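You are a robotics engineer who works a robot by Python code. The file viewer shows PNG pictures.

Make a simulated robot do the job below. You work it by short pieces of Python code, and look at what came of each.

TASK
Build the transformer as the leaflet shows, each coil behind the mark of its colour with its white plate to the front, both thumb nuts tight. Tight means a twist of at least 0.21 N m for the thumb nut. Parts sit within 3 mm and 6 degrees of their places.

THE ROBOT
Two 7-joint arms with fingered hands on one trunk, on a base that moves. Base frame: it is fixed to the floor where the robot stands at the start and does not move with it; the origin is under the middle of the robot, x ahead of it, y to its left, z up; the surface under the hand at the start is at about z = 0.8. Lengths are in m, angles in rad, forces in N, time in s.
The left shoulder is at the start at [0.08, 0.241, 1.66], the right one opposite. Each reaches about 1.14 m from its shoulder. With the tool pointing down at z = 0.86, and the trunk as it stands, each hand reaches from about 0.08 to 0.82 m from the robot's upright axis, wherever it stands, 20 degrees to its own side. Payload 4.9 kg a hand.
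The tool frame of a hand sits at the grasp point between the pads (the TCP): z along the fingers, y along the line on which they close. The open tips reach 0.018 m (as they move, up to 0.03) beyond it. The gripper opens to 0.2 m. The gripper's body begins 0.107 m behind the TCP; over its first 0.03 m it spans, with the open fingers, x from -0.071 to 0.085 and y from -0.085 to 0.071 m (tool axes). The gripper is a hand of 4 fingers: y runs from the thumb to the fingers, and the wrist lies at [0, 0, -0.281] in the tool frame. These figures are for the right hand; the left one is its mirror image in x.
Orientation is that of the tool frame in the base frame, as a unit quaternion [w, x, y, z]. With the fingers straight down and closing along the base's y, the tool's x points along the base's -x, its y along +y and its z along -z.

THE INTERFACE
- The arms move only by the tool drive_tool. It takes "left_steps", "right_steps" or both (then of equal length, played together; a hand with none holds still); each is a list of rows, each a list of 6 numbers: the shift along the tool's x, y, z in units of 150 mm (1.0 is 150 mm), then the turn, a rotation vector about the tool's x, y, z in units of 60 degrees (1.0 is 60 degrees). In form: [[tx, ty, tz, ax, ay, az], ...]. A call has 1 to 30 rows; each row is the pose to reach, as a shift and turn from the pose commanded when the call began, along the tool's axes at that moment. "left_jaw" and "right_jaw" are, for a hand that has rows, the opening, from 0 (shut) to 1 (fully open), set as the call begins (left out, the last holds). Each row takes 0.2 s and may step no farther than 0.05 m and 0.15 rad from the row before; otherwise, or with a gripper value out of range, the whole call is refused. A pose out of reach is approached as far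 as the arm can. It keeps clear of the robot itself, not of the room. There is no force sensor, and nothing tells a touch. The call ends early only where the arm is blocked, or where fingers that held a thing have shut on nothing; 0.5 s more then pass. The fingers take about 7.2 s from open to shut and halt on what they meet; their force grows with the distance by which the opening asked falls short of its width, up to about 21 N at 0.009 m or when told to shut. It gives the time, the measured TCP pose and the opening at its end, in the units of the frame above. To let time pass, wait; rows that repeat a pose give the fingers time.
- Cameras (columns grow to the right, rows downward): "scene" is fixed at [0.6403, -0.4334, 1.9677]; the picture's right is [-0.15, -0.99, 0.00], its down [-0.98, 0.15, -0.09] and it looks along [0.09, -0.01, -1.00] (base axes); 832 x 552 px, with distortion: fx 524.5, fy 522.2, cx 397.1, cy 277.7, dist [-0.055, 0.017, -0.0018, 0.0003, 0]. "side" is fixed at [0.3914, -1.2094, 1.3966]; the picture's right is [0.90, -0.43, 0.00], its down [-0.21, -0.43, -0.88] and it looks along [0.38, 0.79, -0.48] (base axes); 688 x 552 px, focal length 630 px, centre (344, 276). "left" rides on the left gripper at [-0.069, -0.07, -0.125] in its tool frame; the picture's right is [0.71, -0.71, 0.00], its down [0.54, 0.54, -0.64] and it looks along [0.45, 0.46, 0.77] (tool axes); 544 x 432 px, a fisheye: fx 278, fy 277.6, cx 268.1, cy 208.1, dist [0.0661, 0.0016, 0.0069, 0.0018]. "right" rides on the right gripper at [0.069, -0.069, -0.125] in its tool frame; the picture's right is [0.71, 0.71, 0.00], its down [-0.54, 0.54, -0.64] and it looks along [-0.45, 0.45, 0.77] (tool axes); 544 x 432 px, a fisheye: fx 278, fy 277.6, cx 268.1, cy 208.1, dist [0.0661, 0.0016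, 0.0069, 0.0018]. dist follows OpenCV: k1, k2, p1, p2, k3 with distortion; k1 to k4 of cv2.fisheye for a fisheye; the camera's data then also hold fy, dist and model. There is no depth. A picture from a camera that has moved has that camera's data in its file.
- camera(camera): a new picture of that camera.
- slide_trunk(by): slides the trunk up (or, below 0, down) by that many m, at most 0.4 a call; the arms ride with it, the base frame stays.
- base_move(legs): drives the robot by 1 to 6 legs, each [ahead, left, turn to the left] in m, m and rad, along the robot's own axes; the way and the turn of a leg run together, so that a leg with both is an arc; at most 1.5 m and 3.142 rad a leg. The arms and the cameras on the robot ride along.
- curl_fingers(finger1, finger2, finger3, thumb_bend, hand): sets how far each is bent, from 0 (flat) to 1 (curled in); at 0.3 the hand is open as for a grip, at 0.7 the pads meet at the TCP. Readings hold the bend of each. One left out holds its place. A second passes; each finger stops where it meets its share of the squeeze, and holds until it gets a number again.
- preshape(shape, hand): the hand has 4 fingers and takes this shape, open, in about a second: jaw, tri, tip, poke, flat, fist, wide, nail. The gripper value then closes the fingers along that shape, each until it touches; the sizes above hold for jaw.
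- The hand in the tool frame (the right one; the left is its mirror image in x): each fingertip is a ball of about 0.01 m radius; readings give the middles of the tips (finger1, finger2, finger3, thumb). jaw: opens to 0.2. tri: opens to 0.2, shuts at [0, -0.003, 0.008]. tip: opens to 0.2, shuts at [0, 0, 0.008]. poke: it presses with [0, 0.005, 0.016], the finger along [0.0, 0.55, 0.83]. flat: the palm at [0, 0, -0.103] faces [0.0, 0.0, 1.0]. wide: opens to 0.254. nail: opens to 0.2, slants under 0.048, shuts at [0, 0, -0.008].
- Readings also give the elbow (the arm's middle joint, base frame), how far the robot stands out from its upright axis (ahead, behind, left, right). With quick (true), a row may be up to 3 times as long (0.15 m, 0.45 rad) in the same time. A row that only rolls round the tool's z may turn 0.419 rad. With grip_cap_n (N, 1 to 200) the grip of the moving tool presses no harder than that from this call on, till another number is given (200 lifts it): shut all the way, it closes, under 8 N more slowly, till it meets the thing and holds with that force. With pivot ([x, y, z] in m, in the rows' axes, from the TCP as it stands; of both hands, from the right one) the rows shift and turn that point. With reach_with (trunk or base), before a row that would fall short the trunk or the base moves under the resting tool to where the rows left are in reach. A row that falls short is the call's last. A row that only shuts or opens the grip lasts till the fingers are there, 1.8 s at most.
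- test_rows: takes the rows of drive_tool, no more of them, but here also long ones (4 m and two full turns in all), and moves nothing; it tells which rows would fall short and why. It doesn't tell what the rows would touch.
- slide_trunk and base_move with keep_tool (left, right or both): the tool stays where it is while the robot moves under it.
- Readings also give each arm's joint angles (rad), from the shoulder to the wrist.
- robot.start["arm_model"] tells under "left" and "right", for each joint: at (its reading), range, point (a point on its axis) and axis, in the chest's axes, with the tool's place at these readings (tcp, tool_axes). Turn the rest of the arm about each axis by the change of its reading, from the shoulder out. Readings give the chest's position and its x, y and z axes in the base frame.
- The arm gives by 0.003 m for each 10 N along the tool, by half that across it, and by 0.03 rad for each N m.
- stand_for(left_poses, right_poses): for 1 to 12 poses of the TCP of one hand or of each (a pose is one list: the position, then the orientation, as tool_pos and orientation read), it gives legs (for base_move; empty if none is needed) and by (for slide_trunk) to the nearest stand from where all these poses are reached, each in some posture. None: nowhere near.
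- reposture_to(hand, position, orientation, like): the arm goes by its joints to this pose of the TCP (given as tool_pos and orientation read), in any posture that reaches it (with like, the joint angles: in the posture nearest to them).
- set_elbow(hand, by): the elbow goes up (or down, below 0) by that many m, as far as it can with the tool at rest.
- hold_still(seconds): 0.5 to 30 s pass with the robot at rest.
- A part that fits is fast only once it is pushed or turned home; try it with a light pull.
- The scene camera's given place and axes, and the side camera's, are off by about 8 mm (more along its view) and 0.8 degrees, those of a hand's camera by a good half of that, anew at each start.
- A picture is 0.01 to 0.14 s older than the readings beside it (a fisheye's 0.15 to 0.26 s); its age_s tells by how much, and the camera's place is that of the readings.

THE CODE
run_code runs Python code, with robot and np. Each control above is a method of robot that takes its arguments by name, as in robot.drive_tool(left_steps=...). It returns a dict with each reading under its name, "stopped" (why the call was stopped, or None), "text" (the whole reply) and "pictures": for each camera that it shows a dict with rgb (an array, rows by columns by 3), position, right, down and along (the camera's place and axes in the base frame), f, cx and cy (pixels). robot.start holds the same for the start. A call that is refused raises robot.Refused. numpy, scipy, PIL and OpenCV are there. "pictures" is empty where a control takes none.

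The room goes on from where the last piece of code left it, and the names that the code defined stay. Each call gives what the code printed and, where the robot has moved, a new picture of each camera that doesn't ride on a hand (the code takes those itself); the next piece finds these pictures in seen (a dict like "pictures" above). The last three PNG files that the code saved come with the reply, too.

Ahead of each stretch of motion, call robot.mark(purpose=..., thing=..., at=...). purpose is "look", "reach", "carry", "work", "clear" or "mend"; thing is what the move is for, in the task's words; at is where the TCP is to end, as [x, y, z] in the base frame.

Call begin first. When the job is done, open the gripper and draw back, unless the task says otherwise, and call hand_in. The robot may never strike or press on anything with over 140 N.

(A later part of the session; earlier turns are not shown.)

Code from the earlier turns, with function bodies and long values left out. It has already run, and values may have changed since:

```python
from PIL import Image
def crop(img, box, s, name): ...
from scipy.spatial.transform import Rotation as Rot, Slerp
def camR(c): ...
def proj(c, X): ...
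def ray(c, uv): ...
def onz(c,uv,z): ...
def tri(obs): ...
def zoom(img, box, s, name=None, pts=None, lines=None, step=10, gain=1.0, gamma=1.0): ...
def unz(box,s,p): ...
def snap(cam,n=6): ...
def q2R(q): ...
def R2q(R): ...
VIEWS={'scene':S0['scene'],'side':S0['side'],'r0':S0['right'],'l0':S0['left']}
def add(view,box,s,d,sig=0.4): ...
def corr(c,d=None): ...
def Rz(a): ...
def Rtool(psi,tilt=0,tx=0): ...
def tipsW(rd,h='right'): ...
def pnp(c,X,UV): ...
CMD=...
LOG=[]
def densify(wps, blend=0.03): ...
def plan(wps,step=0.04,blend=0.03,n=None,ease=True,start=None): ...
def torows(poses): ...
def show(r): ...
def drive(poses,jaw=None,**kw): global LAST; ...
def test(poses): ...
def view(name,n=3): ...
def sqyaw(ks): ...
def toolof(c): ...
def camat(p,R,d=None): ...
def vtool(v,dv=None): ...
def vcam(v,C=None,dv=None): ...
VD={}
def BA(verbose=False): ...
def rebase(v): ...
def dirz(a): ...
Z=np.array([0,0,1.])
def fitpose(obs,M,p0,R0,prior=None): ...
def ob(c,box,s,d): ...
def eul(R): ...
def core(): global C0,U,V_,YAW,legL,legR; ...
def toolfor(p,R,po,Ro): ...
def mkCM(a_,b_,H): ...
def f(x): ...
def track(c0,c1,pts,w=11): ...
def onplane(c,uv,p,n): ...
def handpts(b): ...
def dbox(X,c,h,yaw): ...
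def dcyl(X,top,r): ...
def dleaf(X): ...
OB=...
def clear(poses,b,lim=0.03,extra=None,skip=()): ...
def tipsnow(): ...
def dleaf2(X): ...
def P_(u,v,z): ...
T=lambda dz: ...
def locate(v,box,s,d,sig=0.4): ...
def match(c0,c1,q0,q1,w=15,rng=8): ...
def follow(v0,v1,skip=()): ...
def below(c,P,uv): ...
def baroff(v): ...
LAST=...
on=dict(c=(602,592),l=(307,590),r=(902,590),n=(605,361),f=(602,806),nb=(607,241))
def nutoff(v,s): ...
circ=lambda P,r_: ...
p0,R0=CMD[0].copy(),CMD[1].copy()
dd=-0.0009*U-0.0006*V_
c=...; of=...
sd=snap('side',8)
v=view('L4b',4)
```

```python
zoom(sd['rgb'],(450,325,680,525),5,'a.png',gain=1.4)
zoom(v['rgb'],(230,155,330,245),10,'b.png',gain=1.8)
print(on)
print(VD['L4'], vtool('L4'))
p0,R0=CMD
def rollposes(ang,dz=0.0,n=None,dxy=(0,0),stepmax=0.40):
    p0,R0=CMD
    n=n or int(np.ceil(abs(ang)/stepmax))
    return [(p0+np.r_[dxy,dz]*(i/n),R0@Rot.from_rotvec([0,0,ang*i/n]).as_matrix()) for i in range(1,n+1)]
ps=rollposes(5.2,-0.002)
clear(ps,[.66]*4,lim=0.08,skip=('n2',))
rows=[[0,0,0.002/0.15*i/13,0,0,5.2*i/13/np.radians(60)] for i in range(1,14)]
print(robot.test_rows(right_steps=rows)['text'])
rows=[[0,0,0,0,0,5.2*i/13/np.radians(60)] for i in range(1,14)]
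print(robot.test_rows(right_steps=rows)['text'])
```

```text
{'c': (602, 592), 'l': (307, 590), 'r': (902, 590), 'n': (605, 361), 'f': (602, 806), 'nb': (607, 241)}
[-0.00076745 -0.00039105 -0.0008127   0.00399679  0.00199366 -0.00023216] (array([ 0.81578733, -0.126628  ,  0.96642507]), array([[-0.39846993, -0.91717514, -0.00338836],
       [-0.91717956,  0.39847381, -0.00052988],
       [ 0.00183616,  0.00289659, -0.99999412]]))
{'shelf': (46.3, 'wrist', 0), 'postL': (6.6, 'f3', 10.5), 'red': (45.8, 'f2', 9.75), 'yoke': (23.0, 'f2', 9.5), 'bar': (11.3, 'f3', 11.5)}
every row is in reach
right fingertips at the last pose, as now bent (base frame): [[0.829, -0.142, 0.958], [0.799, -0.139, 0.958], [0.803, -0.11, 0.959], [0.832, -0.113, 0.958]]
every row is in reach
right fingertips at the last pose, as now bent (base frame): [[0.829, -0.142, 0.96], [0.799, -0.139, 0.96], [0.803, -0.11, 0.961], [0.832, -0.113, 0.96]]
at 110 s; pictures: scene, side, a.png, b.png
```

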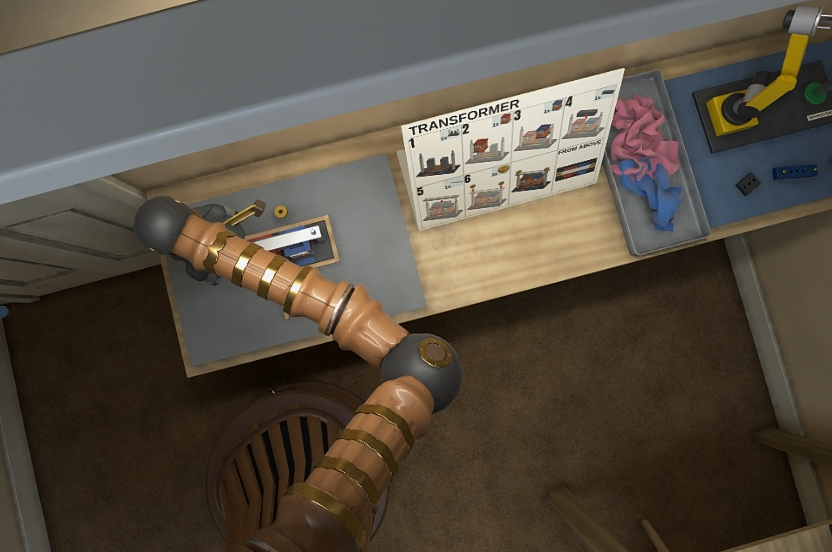

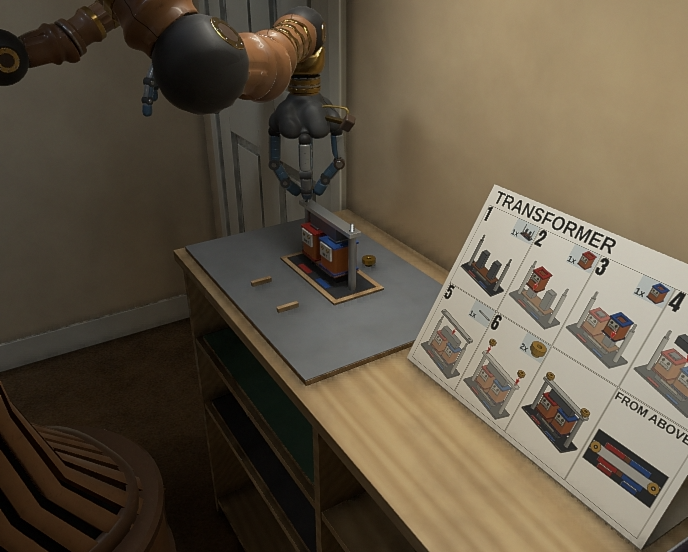

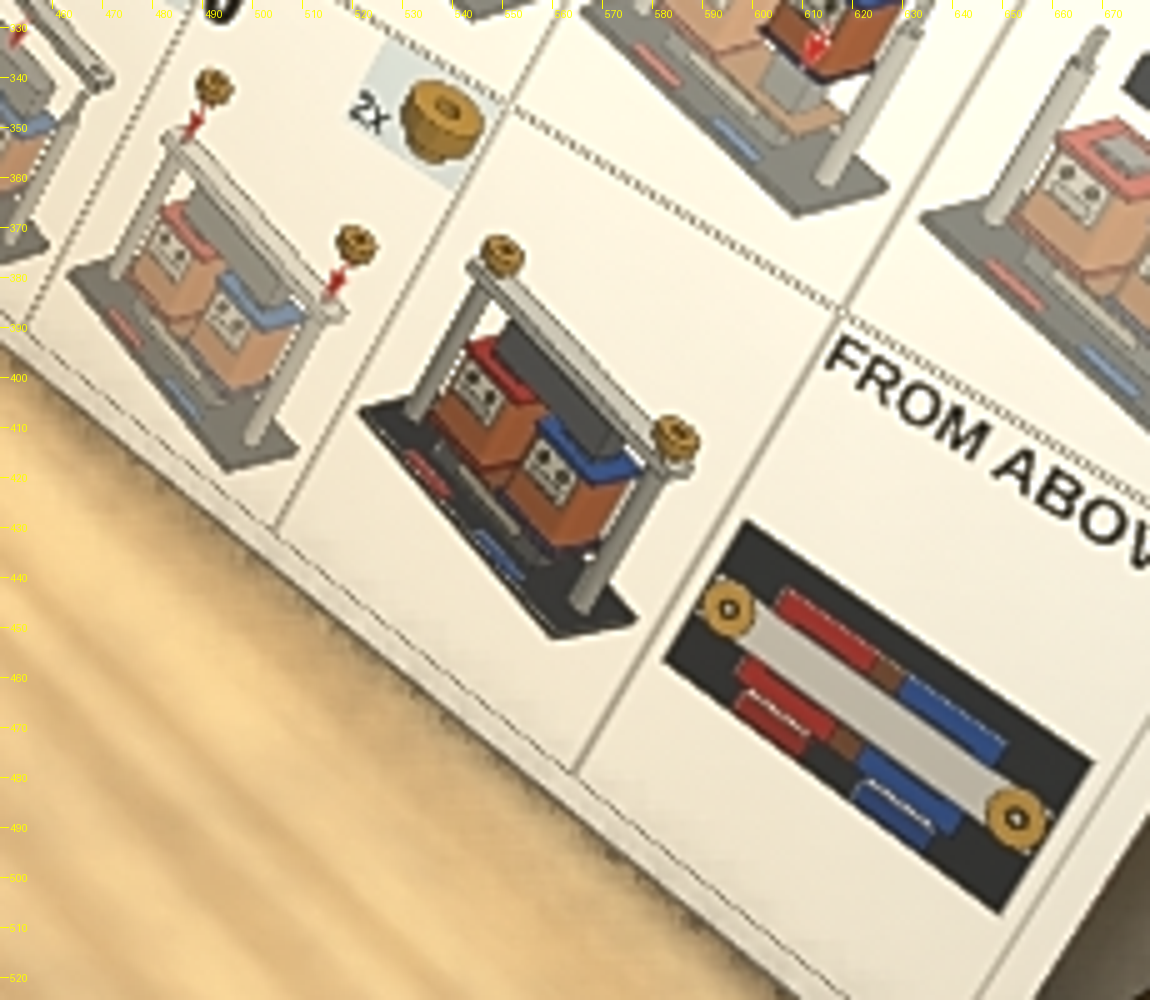

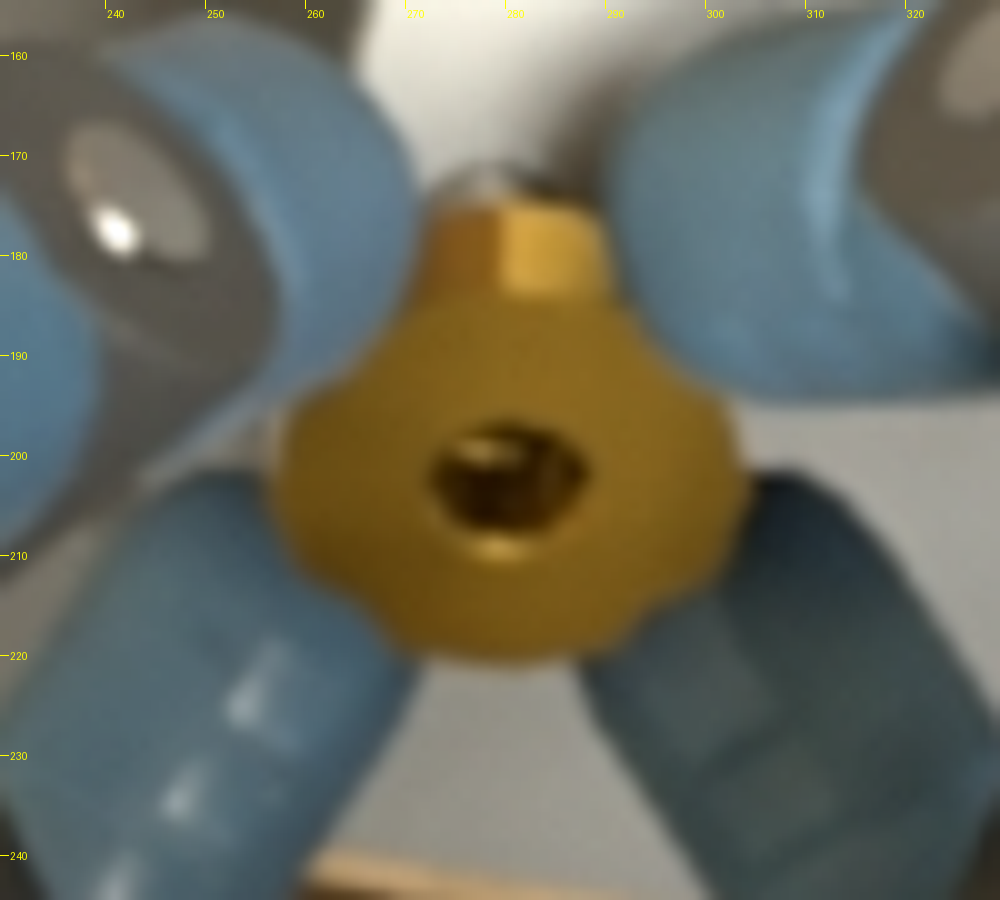

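```python
robot.mark(purpose='carry',thing='thumb nut',at=[0.816,-0.126,0.9635])
p0,R0=CMD
r=drive([(p0+[0,0,-0.0015],R0),(p0+[0,0,-0.003],R0)])
v=view('L5',4); follow('L4','L5',skip=('sL',)); nutoff('L5','sL')
zoom(v['rgb'],(230,155,330,245),10,'b.png',gain=1.8)
```

```text
t 110.4 stopped None pos [0.8147, -0.125, 0.9638] err mm [-2.6  1.5  0.3] mrad [3.8 4.9 1.7]
 w 0.0229 jaw [0.66, 0.65, 0.66, 0.65] [[0.0209, -0.0004, 0.008], [-0.0002, 0.0205, 0.0076], [-0.0207, -0.0003, 0.0085], [0.0002, -0.021, 0.008]]
 q [-1.614, -0.827, 1.307, 1.892, 0.789, -1.6, -1.754] elbow [0.5555, -0.4529, 1.2626] chest [0.1649, -0.0338, 1.5751]
L5 dv [-0.2  0.1  1.3  4.1  0.2 -2.5] res [[-0.0, 0.7], [0.5, -0.3], [-0.6, -0.0], [-0.2, -0.0], [0.1, 0.1], [0.2, -0.4], [0.1, -0.3], [0.0, 0.1], [-0.5, 0.2], [0.3, 0.2], [-0.1, -0.0]]
nut bottom - stud top [-0.88  0.93 -5.92] axis [ 2.2 -0.6]
at 110 s; pictures: scene, side, b.png
```

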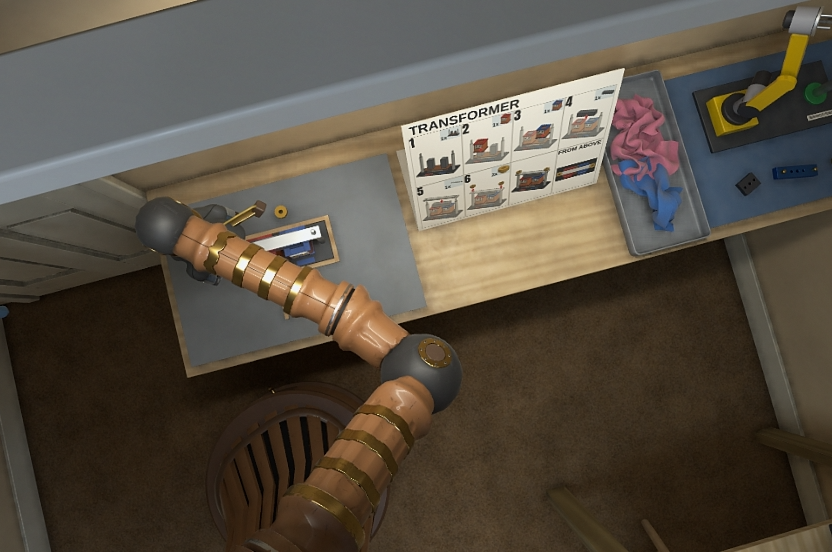

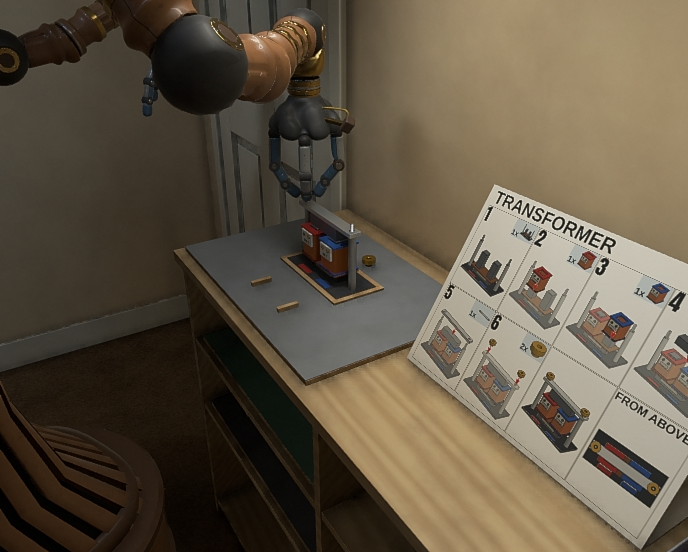

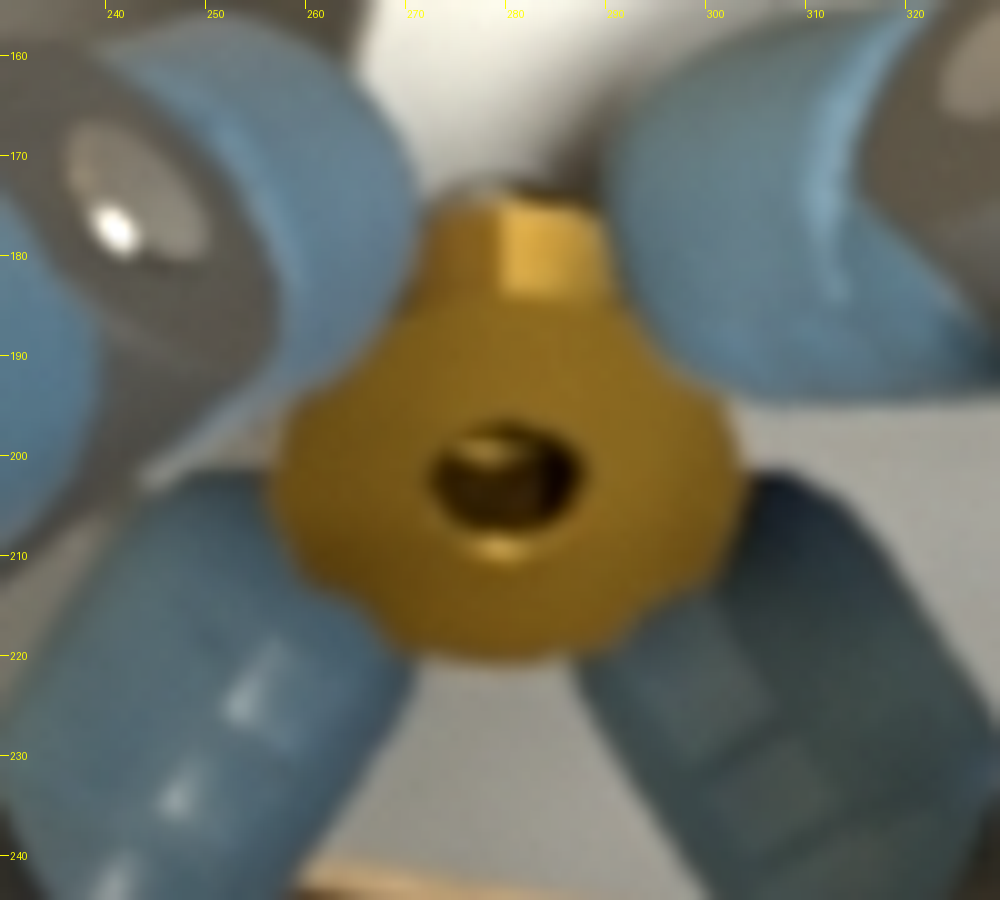

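```python
robot.mark(purpose='carry',thing='thumb nut',at=[0.816,-0.126,0.9605])
p0,R0=CMD
d=np.array([0.0003,-0.0003,-0.003])
r=drive([(p0+d/2,R0),(p0+d,R0)])
v=view('L6',4); follow('L5','L6',skip=('sL',)); nutoff('L6','sL')
zoom(v['rgb'],(230,155,330,245),10,'b.png',gain=1.8)
```

```text
t 111.3 stopped None pos [0.8154, -0.1254, 0.9619] err mm [-2.2  1.4  1.4] mrad [3.8 4.9 1.7]
 w 0.0228 jaw [0.66, 0.66, 0.66, 0.65] [[0.0209, -0.0004, 0.008], [-0.0002, 0.0205, 0.0076], [-0.0207, -0.0003, 0.0085], [0.0002, -0.021, 0.008]]
 q [-1.614, -0.827, 1.306, 1.887, 0.789, -1.597, -1.758] elbow [0.5554, -0.4501, 1.2649] chest [0.1649, -0.0337, 1.5751]
L6 dv [-0.6 -0.8 -1.2  3.9 -0.2 -0.6] res [[0.2, 1.0], [0.6, -0.4], [-0.7, -0.2], [-0.3, -0.2], [0.1, -0.0], [0.2, -0.3], [0.2, -0.6], [0.2, 0.0], [-1.1, 0.8], [0.6, 0.1], [-0.0, -0.2]]
nut bottom - stud top [-0.55  0.57 -9.59] axis [ 1.6 -2.8]
at 111 s; pictures: scene, side, b.png
```

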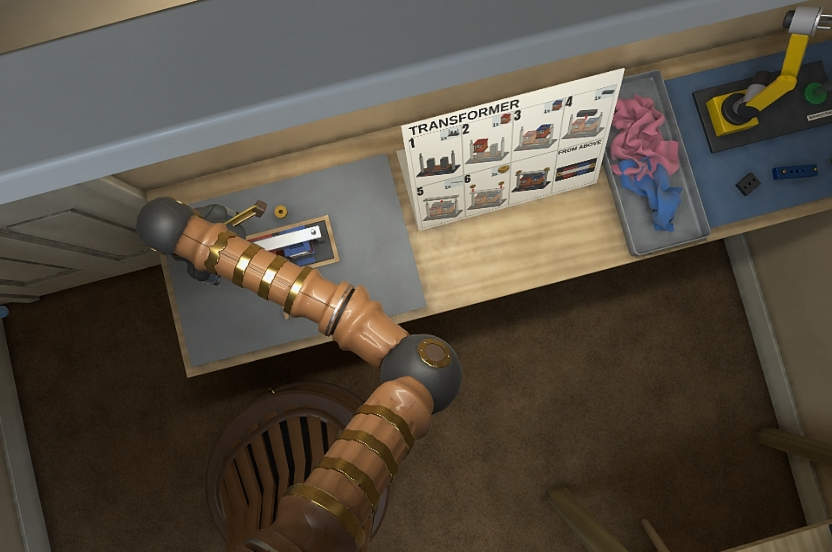

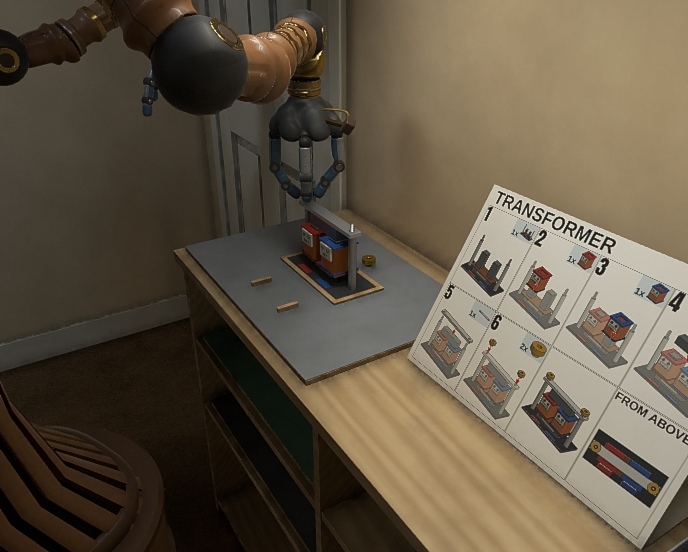

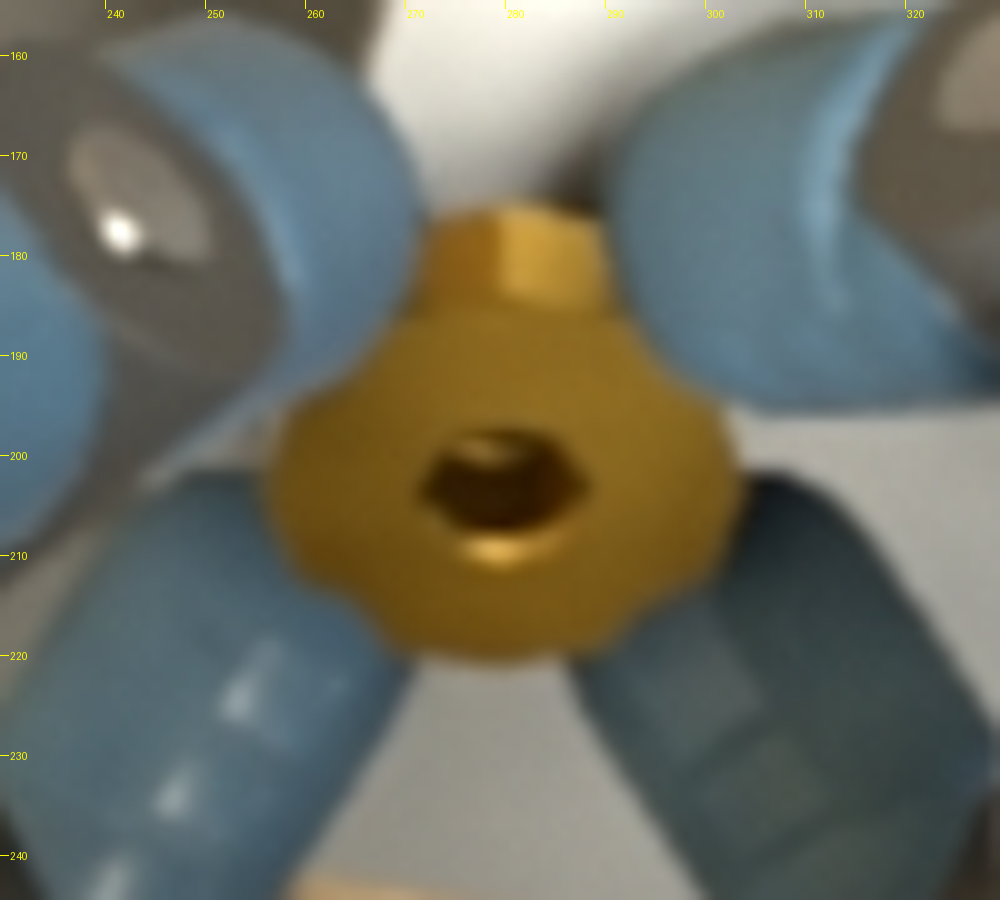

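```python
robot.mark(purpose='carry',thing='thumb nut',at=[0.816,-0.126,0.959])
p0,R0=CMD
d=np.array([0.0,0.0,-0.002])
r=drive([(p0+d,R0)])
v=view('L7',4); follow('L6','L7',skip=('sL',)); nutoff('L7','sL')
ims=[zoom(VIEWS[k]['rgb'],(245,160,315,230),7,gain=1.8) for k in ('L4b','L6','L7')]
W=Image.new('RGB',(490*3,490)); [W.paste(im,(490*i,0)) for i,im in enumerate(ims)]; W.save('b.png')
sd=snap('side',8); zoom(sd['rgb'],(280,175,335,225),14,'a.png',gain=1.8)
```

```text
t 112.0 stopped None pos [0.8164, -0.1253, 0.9599] err mm [-1.2  1.5  1.4] mrad [6.6 4.3 1.7]
 w 0.024 jaw [0.66, 0.66, 0.66, 0.65] [[0.0209, -0.0004, 0.008], [-0.0002, 0.0205, 0.0076], [-0.0207, -0.0003, 0.0085], [0.0002, -0.021, 0.008]]
 q [-1.613, -0.826, 1.302, 1.885, 0.785, -1.592, -1.758] elbow [0.5541, -0.4519, 1.2599] chest [0.1658, -0.0323, 1.5748]
L7 dv [ 0.8 -1.1 -1.8  6.5  1.2 -3.8] res [[0.0, 1.0], [0.8, -0.4], [-0.8, -0.0], [-0.3, -0.4], [0.3, -0.1], [0.2, -0.4], [0.3, -0.7], [0.3, -0.2], [-1.6, 1.5], [0.7, 0.1], [0.1, -0.3]]
nut bottom - stud top [ -0.35   0.68 -11.8 ] axis [ 0.9 -4.6]
at 112 s; pictures: scene, side, b.png, a.png
```

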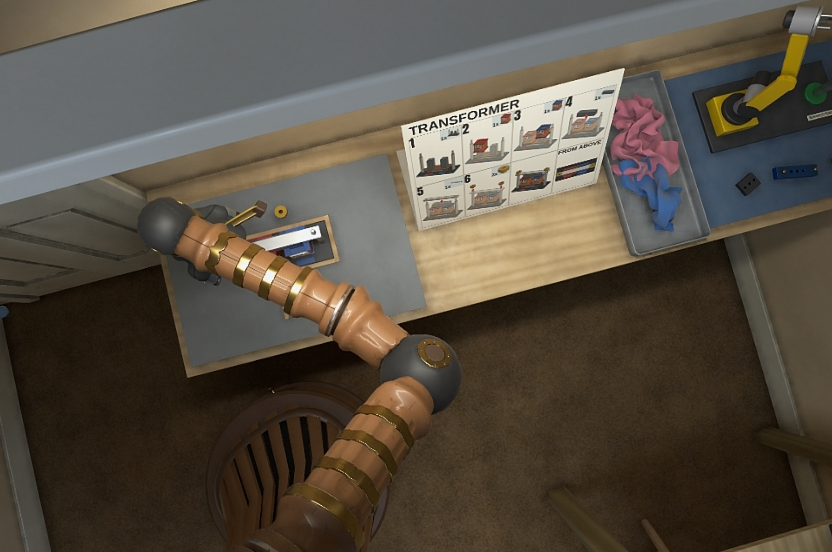

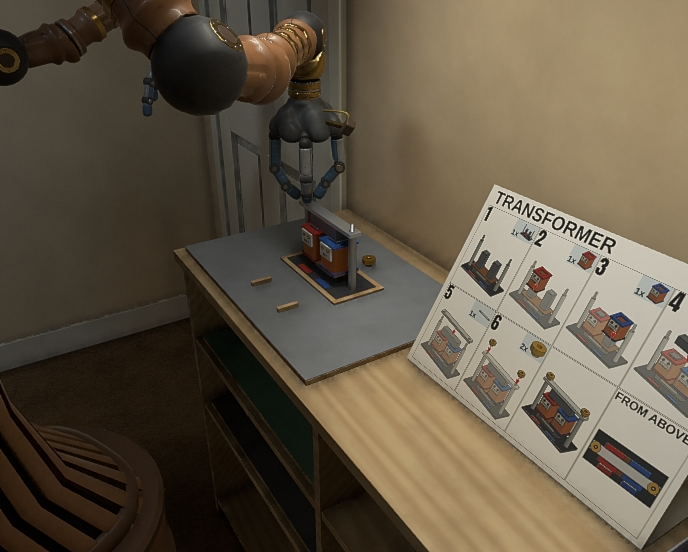

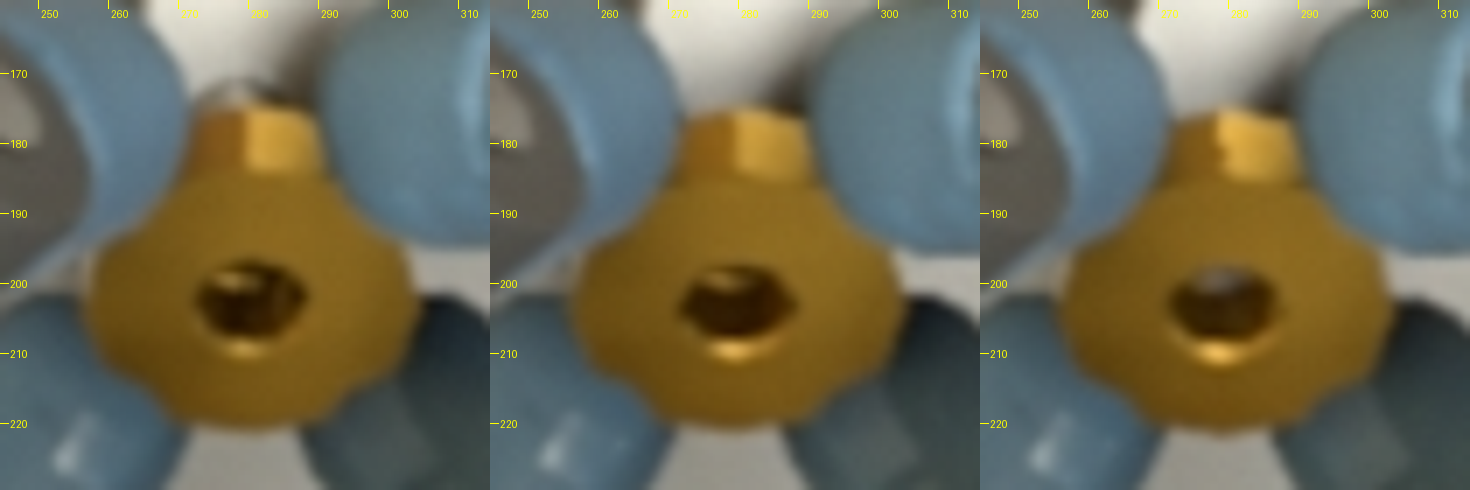

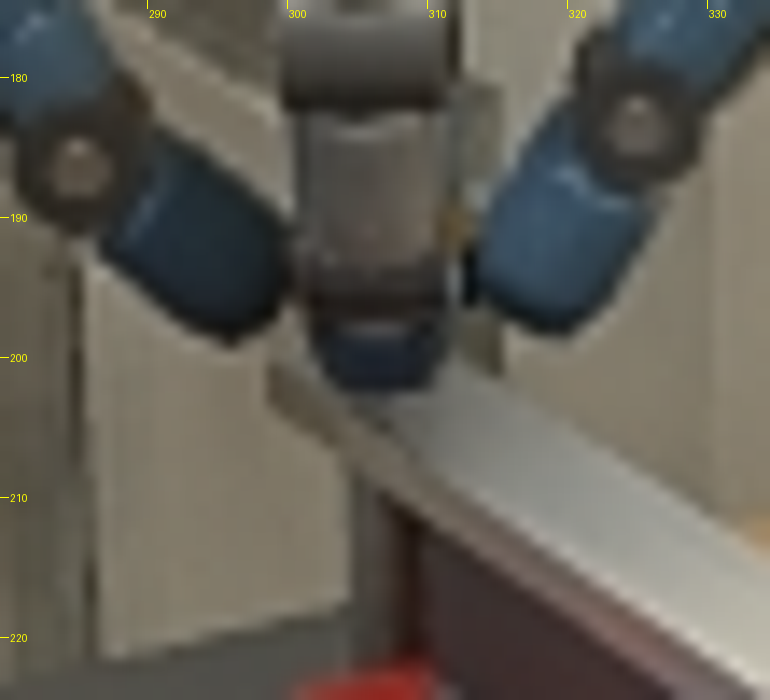

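```python
def roll(ang,dz=0.0,jaw=None,n=None,stepmax=0.40,hold=0,**kw):
    global LAST
    p0,R0=CMD
    n=n or int(np.ceil(abs(ang)/stepmax))
    rows=[[0.0,0.0,float(-dz/0.15*i/n),0.0,0.0,float(ang*i/n/np.radians(60))] for i in range(1,n+1)]
    rows+= [rows[-1]]*hold
    if jaw is not None: kw['right_jaw']=float(jaw)
    r=robot.drive_tool(right_steps=rows,**kw)
    CMD[0],CMD[1]=p0+R0@np.array([0,0,-dz]),R0@Rot.from_rotvec([0,0,ang]).as_matrix(); LAST=r
    LOG.append((CMD[0].copy(),CMD[1].copy(),{k:v for k,v in r.items() if k!='pictures'}))
    show(r); print(' turn left',r["right joints allow a turn about the tool's z of"])
    if r['stopped']: print(r['text'])
    return r
def strip(names,fn='b.png',box=(245,160,315,230),s=7,gain=1.8):
    ims=[zoom(VIEWS[k]['rgb'],box,s,gain=gain) for k in names]
    W=Image.new('RGB',(ims[0].width*len(ims),ims[0].height)); [W.paste(im,(im.width*i,0)) for i,im in enumerate(ims)]; W.save(fn)
robot.mark(purpose='work',thing='thumb nut',at=[0.816,-0.126,0.958])
try:
    r=roll(np.radians(150),dz=-0.0004)
except robot.Refused as e:
    print('refused',e); r=roll(np.radians(150))
v=view('L8',4); strip(['L7','L8']); zoom(v['rgb'],(0,0,544,432),2,'c.png',step=50)
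sd=snap('side',8); zoom(sd['rgb'],(280,175,335,225),14,'a.png',gain=1.8)
```

```text
t 113.9 stopped None pos [0.8164, -0.1256, 0.9594] err mm [-1.2  1.2  1.3] mrad [ 3.8  4.8 -2.9]
 w 0.0233 jaw [0.66, 0.66, 0.66, 0.65] [[0.0209, -0.0004, 0.008], [0.0012, 0.0205, 0.0083], [-0.02, -0.0005, 0.0072], [0.0002, -0.021, 0.008]]
 q [-1.602, -0.197, 1.822, 1.881, 0.201, -1.922, 0.26] elbow [0.4371, -0.2657, 1.1414] chest [0.1647, -0.0321, 1.5743]
 turn left [2.793, -4.014]
at 114 s; pictures: scene, side, b.png, c.png, a.png
```

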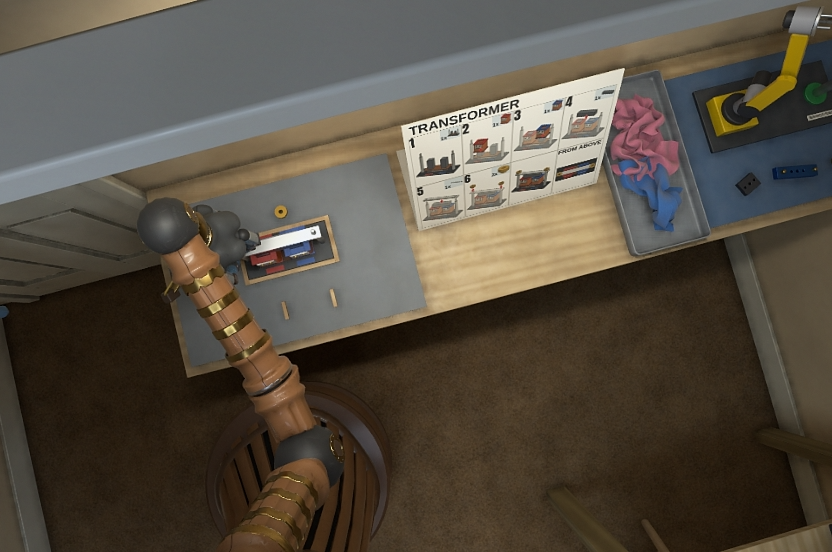

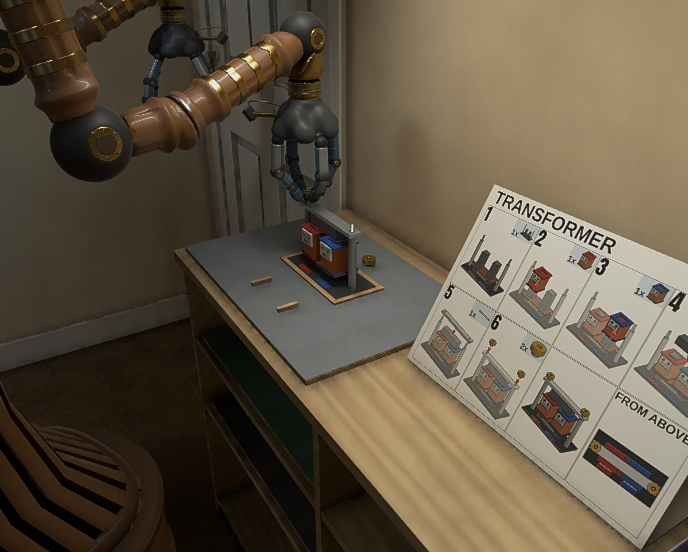

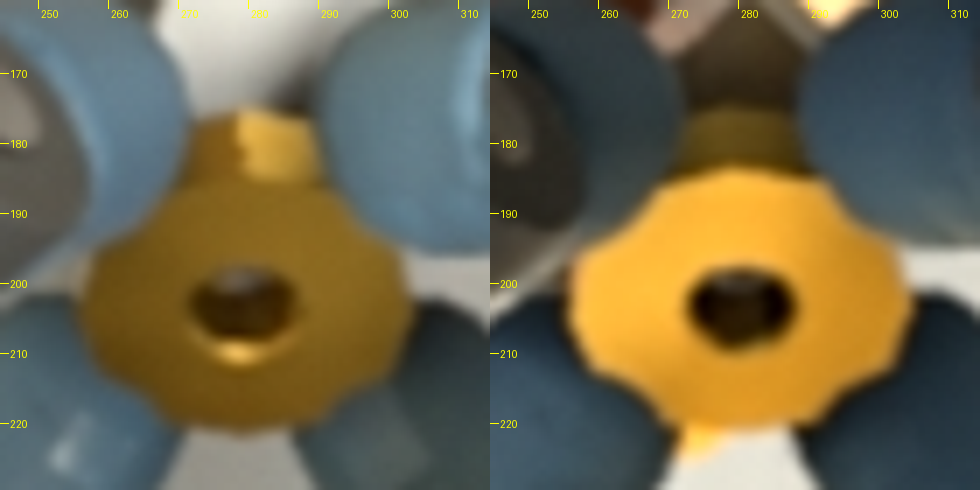

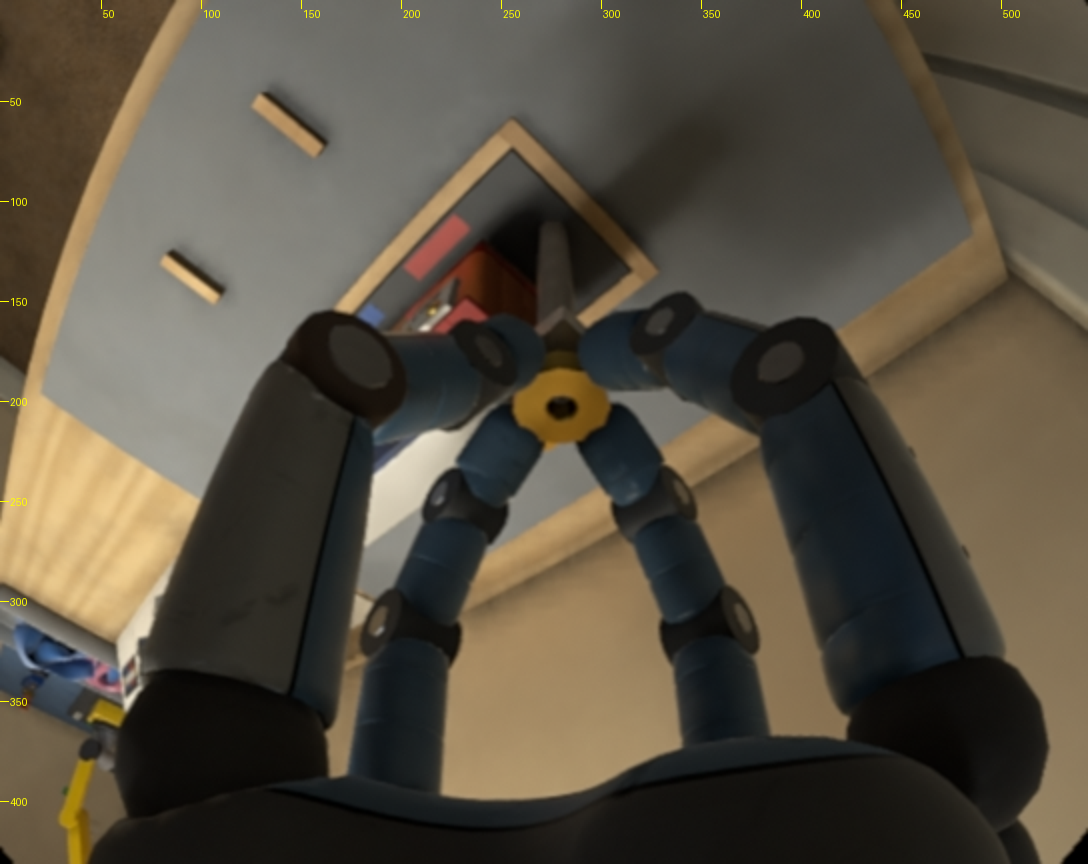

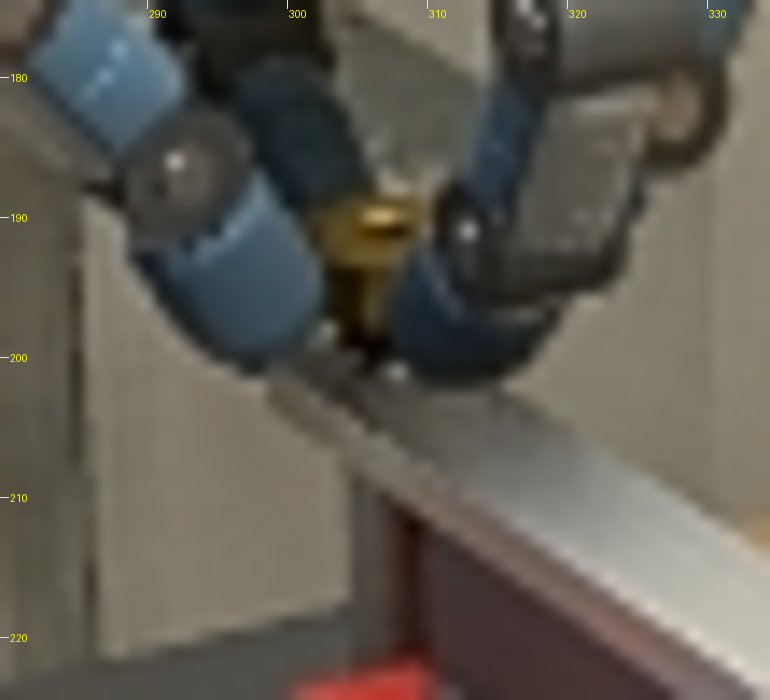

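```python
robot.mark(purpose='work',thing='thumb nut',at=[0.816,-0.126,0.9575])
r=roll(np.radians(150),dz=-0.0007)
v=view('L9',4); strip(['L7','L8','L9'],gain=1.4); zoom(v['rgb'],(0,0,544,432),2,'c.png',step=50)
sd=snap('side',8); zoom(sd['rgb'],(280,175,335,225),14,'a.png',gain=1.8)
```

```text
t 115.8 stopped None pos [0.8158, -0.1237, 0.9586] err mm [-1.8  3.1  1.2] mrad [ 1.2  4.  -1.4]
 w 0.0243 jaw [0.66, 0.66, 0.66, 0.65] [[0.0206, -0.0001, 0.0069], [0.0001, 0.0198, 0.0079], [-0.0197, -0.0014, 0.0067], [0.0002, -0.021, 0.008]]
 q [-1.826, -0.11, 2.119, 1.88, 0.101, -1.932, 2.773] elbow [0.4229, -0.2284, 1.1329] chest [0.1653, -0.0319, 1.5752]
 turn left [0.175, -6.283]
at 116 s; pictures: scene, side, b.png, c.png, a.png
```

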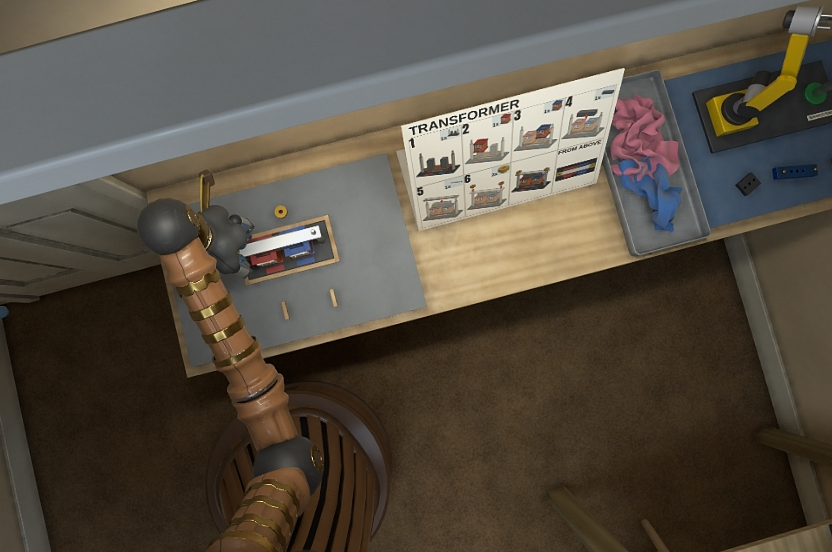

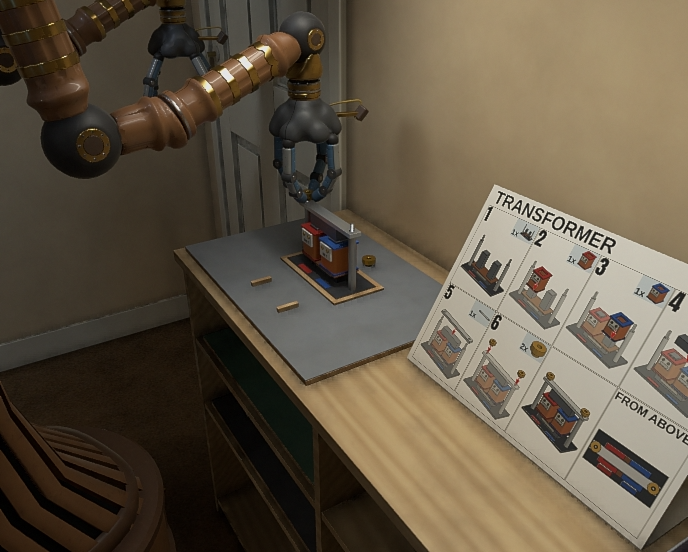

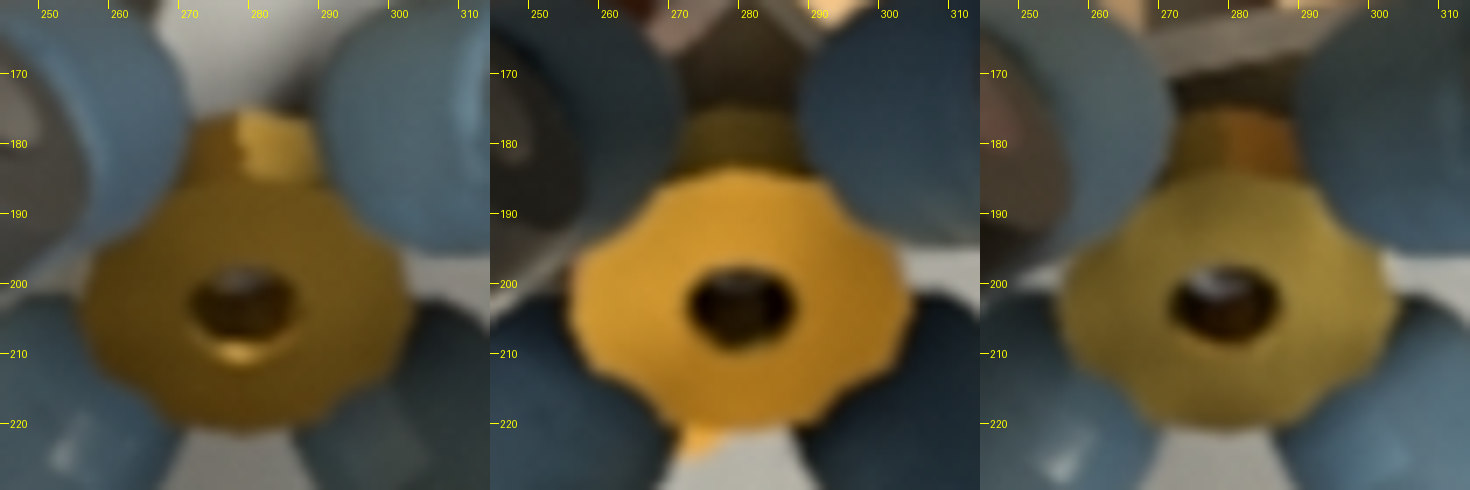

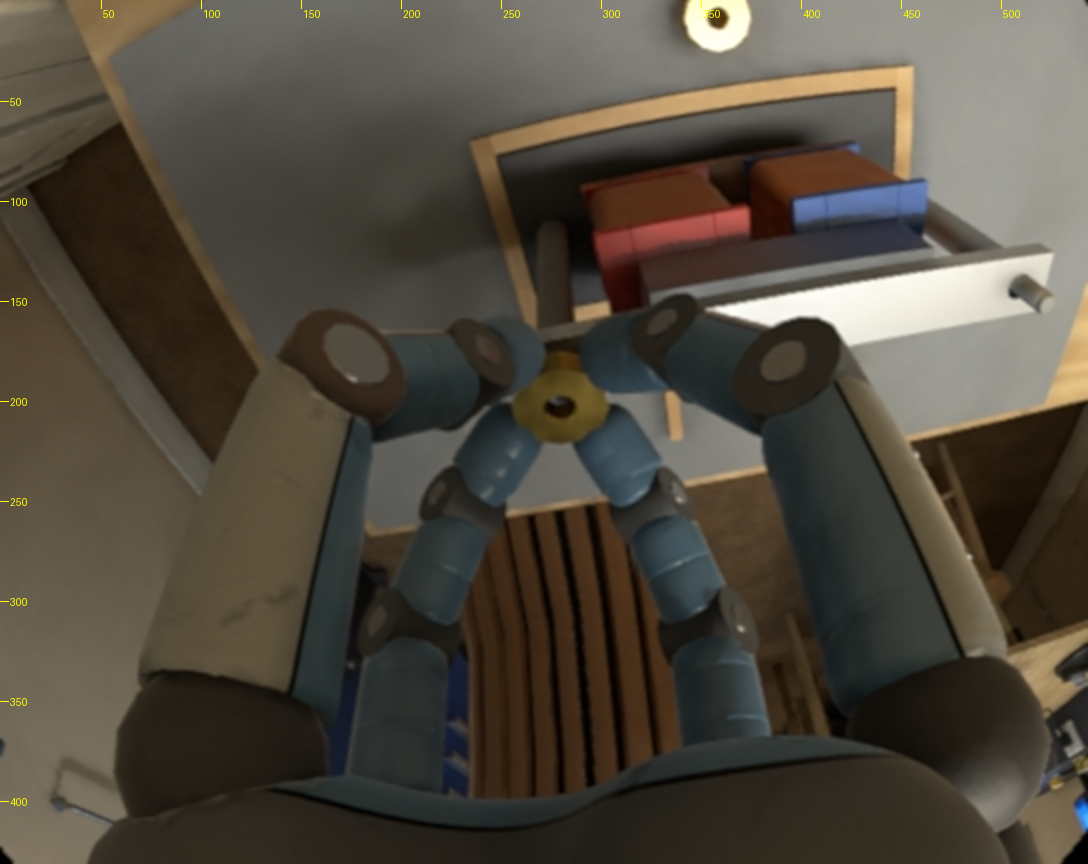

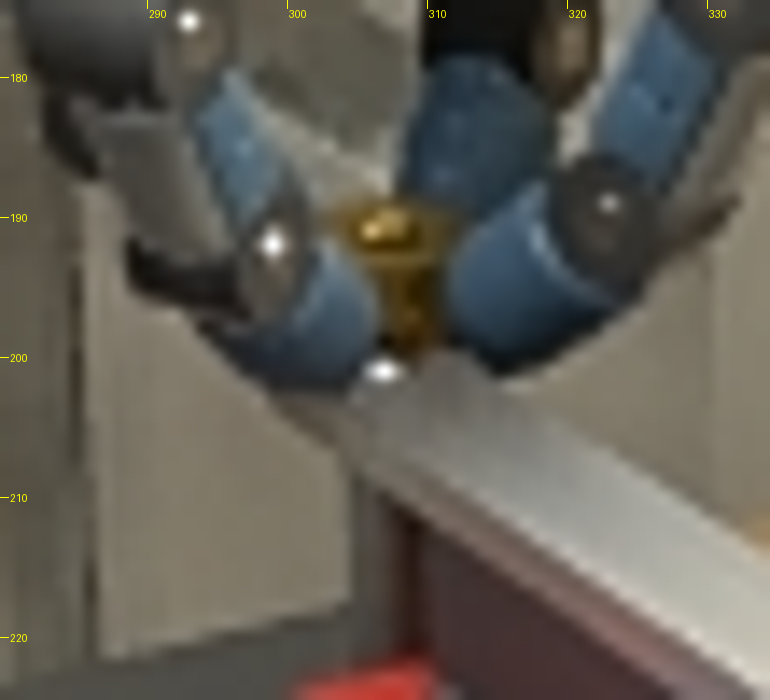

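```python
def roll(ang,dz=0.0,jaw=None,n=None,stepmax=0.41,hold=0,pre=0,dxy=(0,0),**kw):
    global LAST
    p0,R0=CMD
    n=n or int(np.ceil(abs(ang)/stepmax))
    dt=R0.T@np.r_[dxy,dz]
    rows=[[0.0]*6]*pre+[[*map(float,dt/0.15*i/n),0.0,0.0,float(ang*i/n/np.radians(60))] for i in range(1,n+1)]
    rows+= [rows[-1]]*hold
    if jaw is not None: kw['right_jaw']=float(jaw)
    r=robot.drive_tool(right_steps=rows,**kw)
    CMD[0],CMD[1]=p0+R0@dt,R0@Rot.from_rotvec([0,0,ang]).as_matrix(); LAST=r
    LOG.append((CMD[0].copy(),CMD[1].copy(),{k:v for k,v in r.items() if k!='pictures'}))
    show(r); print(' turn left',r["right joints allow a turn about the tool's z of"])
    if r['stopped']: print(r['text'])
    return r
robot.mark(purpose='work',thing='thumb nut',at=[0.816,-0.126,0.958])
r=roll(np.radians(-330),dz=0.0007,jaw=0.19,pre=1)
v=view('L10',4); strip(['L9','L10'],gain=1.4,box=(235,150,325,240)); zoom(v['rgb'],(0,0,544,432),2,'c.png',step=50)
sd=snap('side',8); zoom(sd['rgb'],(280,175,335,225),14,'a.png',gain=1.8)
```

```text
t 120.4 stopped None pos [0.8145, -0.1261, 0.9604] err mm [-3.1  0.7  2.3] mrad [1.  4.7 7.1]
 w 0.0381 jaw [0.63, 0.63, 0.63, 0.62] [[0.0286, 0.0003, 0.0086], [0.0004, 0.028, 0.0081], [-0.0272, -0.001, 0.0079], [0.0, -0.029, 0.008]]
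 q [-1.763, -1.15, 1.1, 1.887, 0.997, -1.299, -2.046] elbow [0.6413, -0.4804, 1.3722] chest [0.1679, -0.0331, 1.5747]
 turn left [5.934, -0.873]
at 120 s; pictures: scene, side, b.png, c.png, a.png
```

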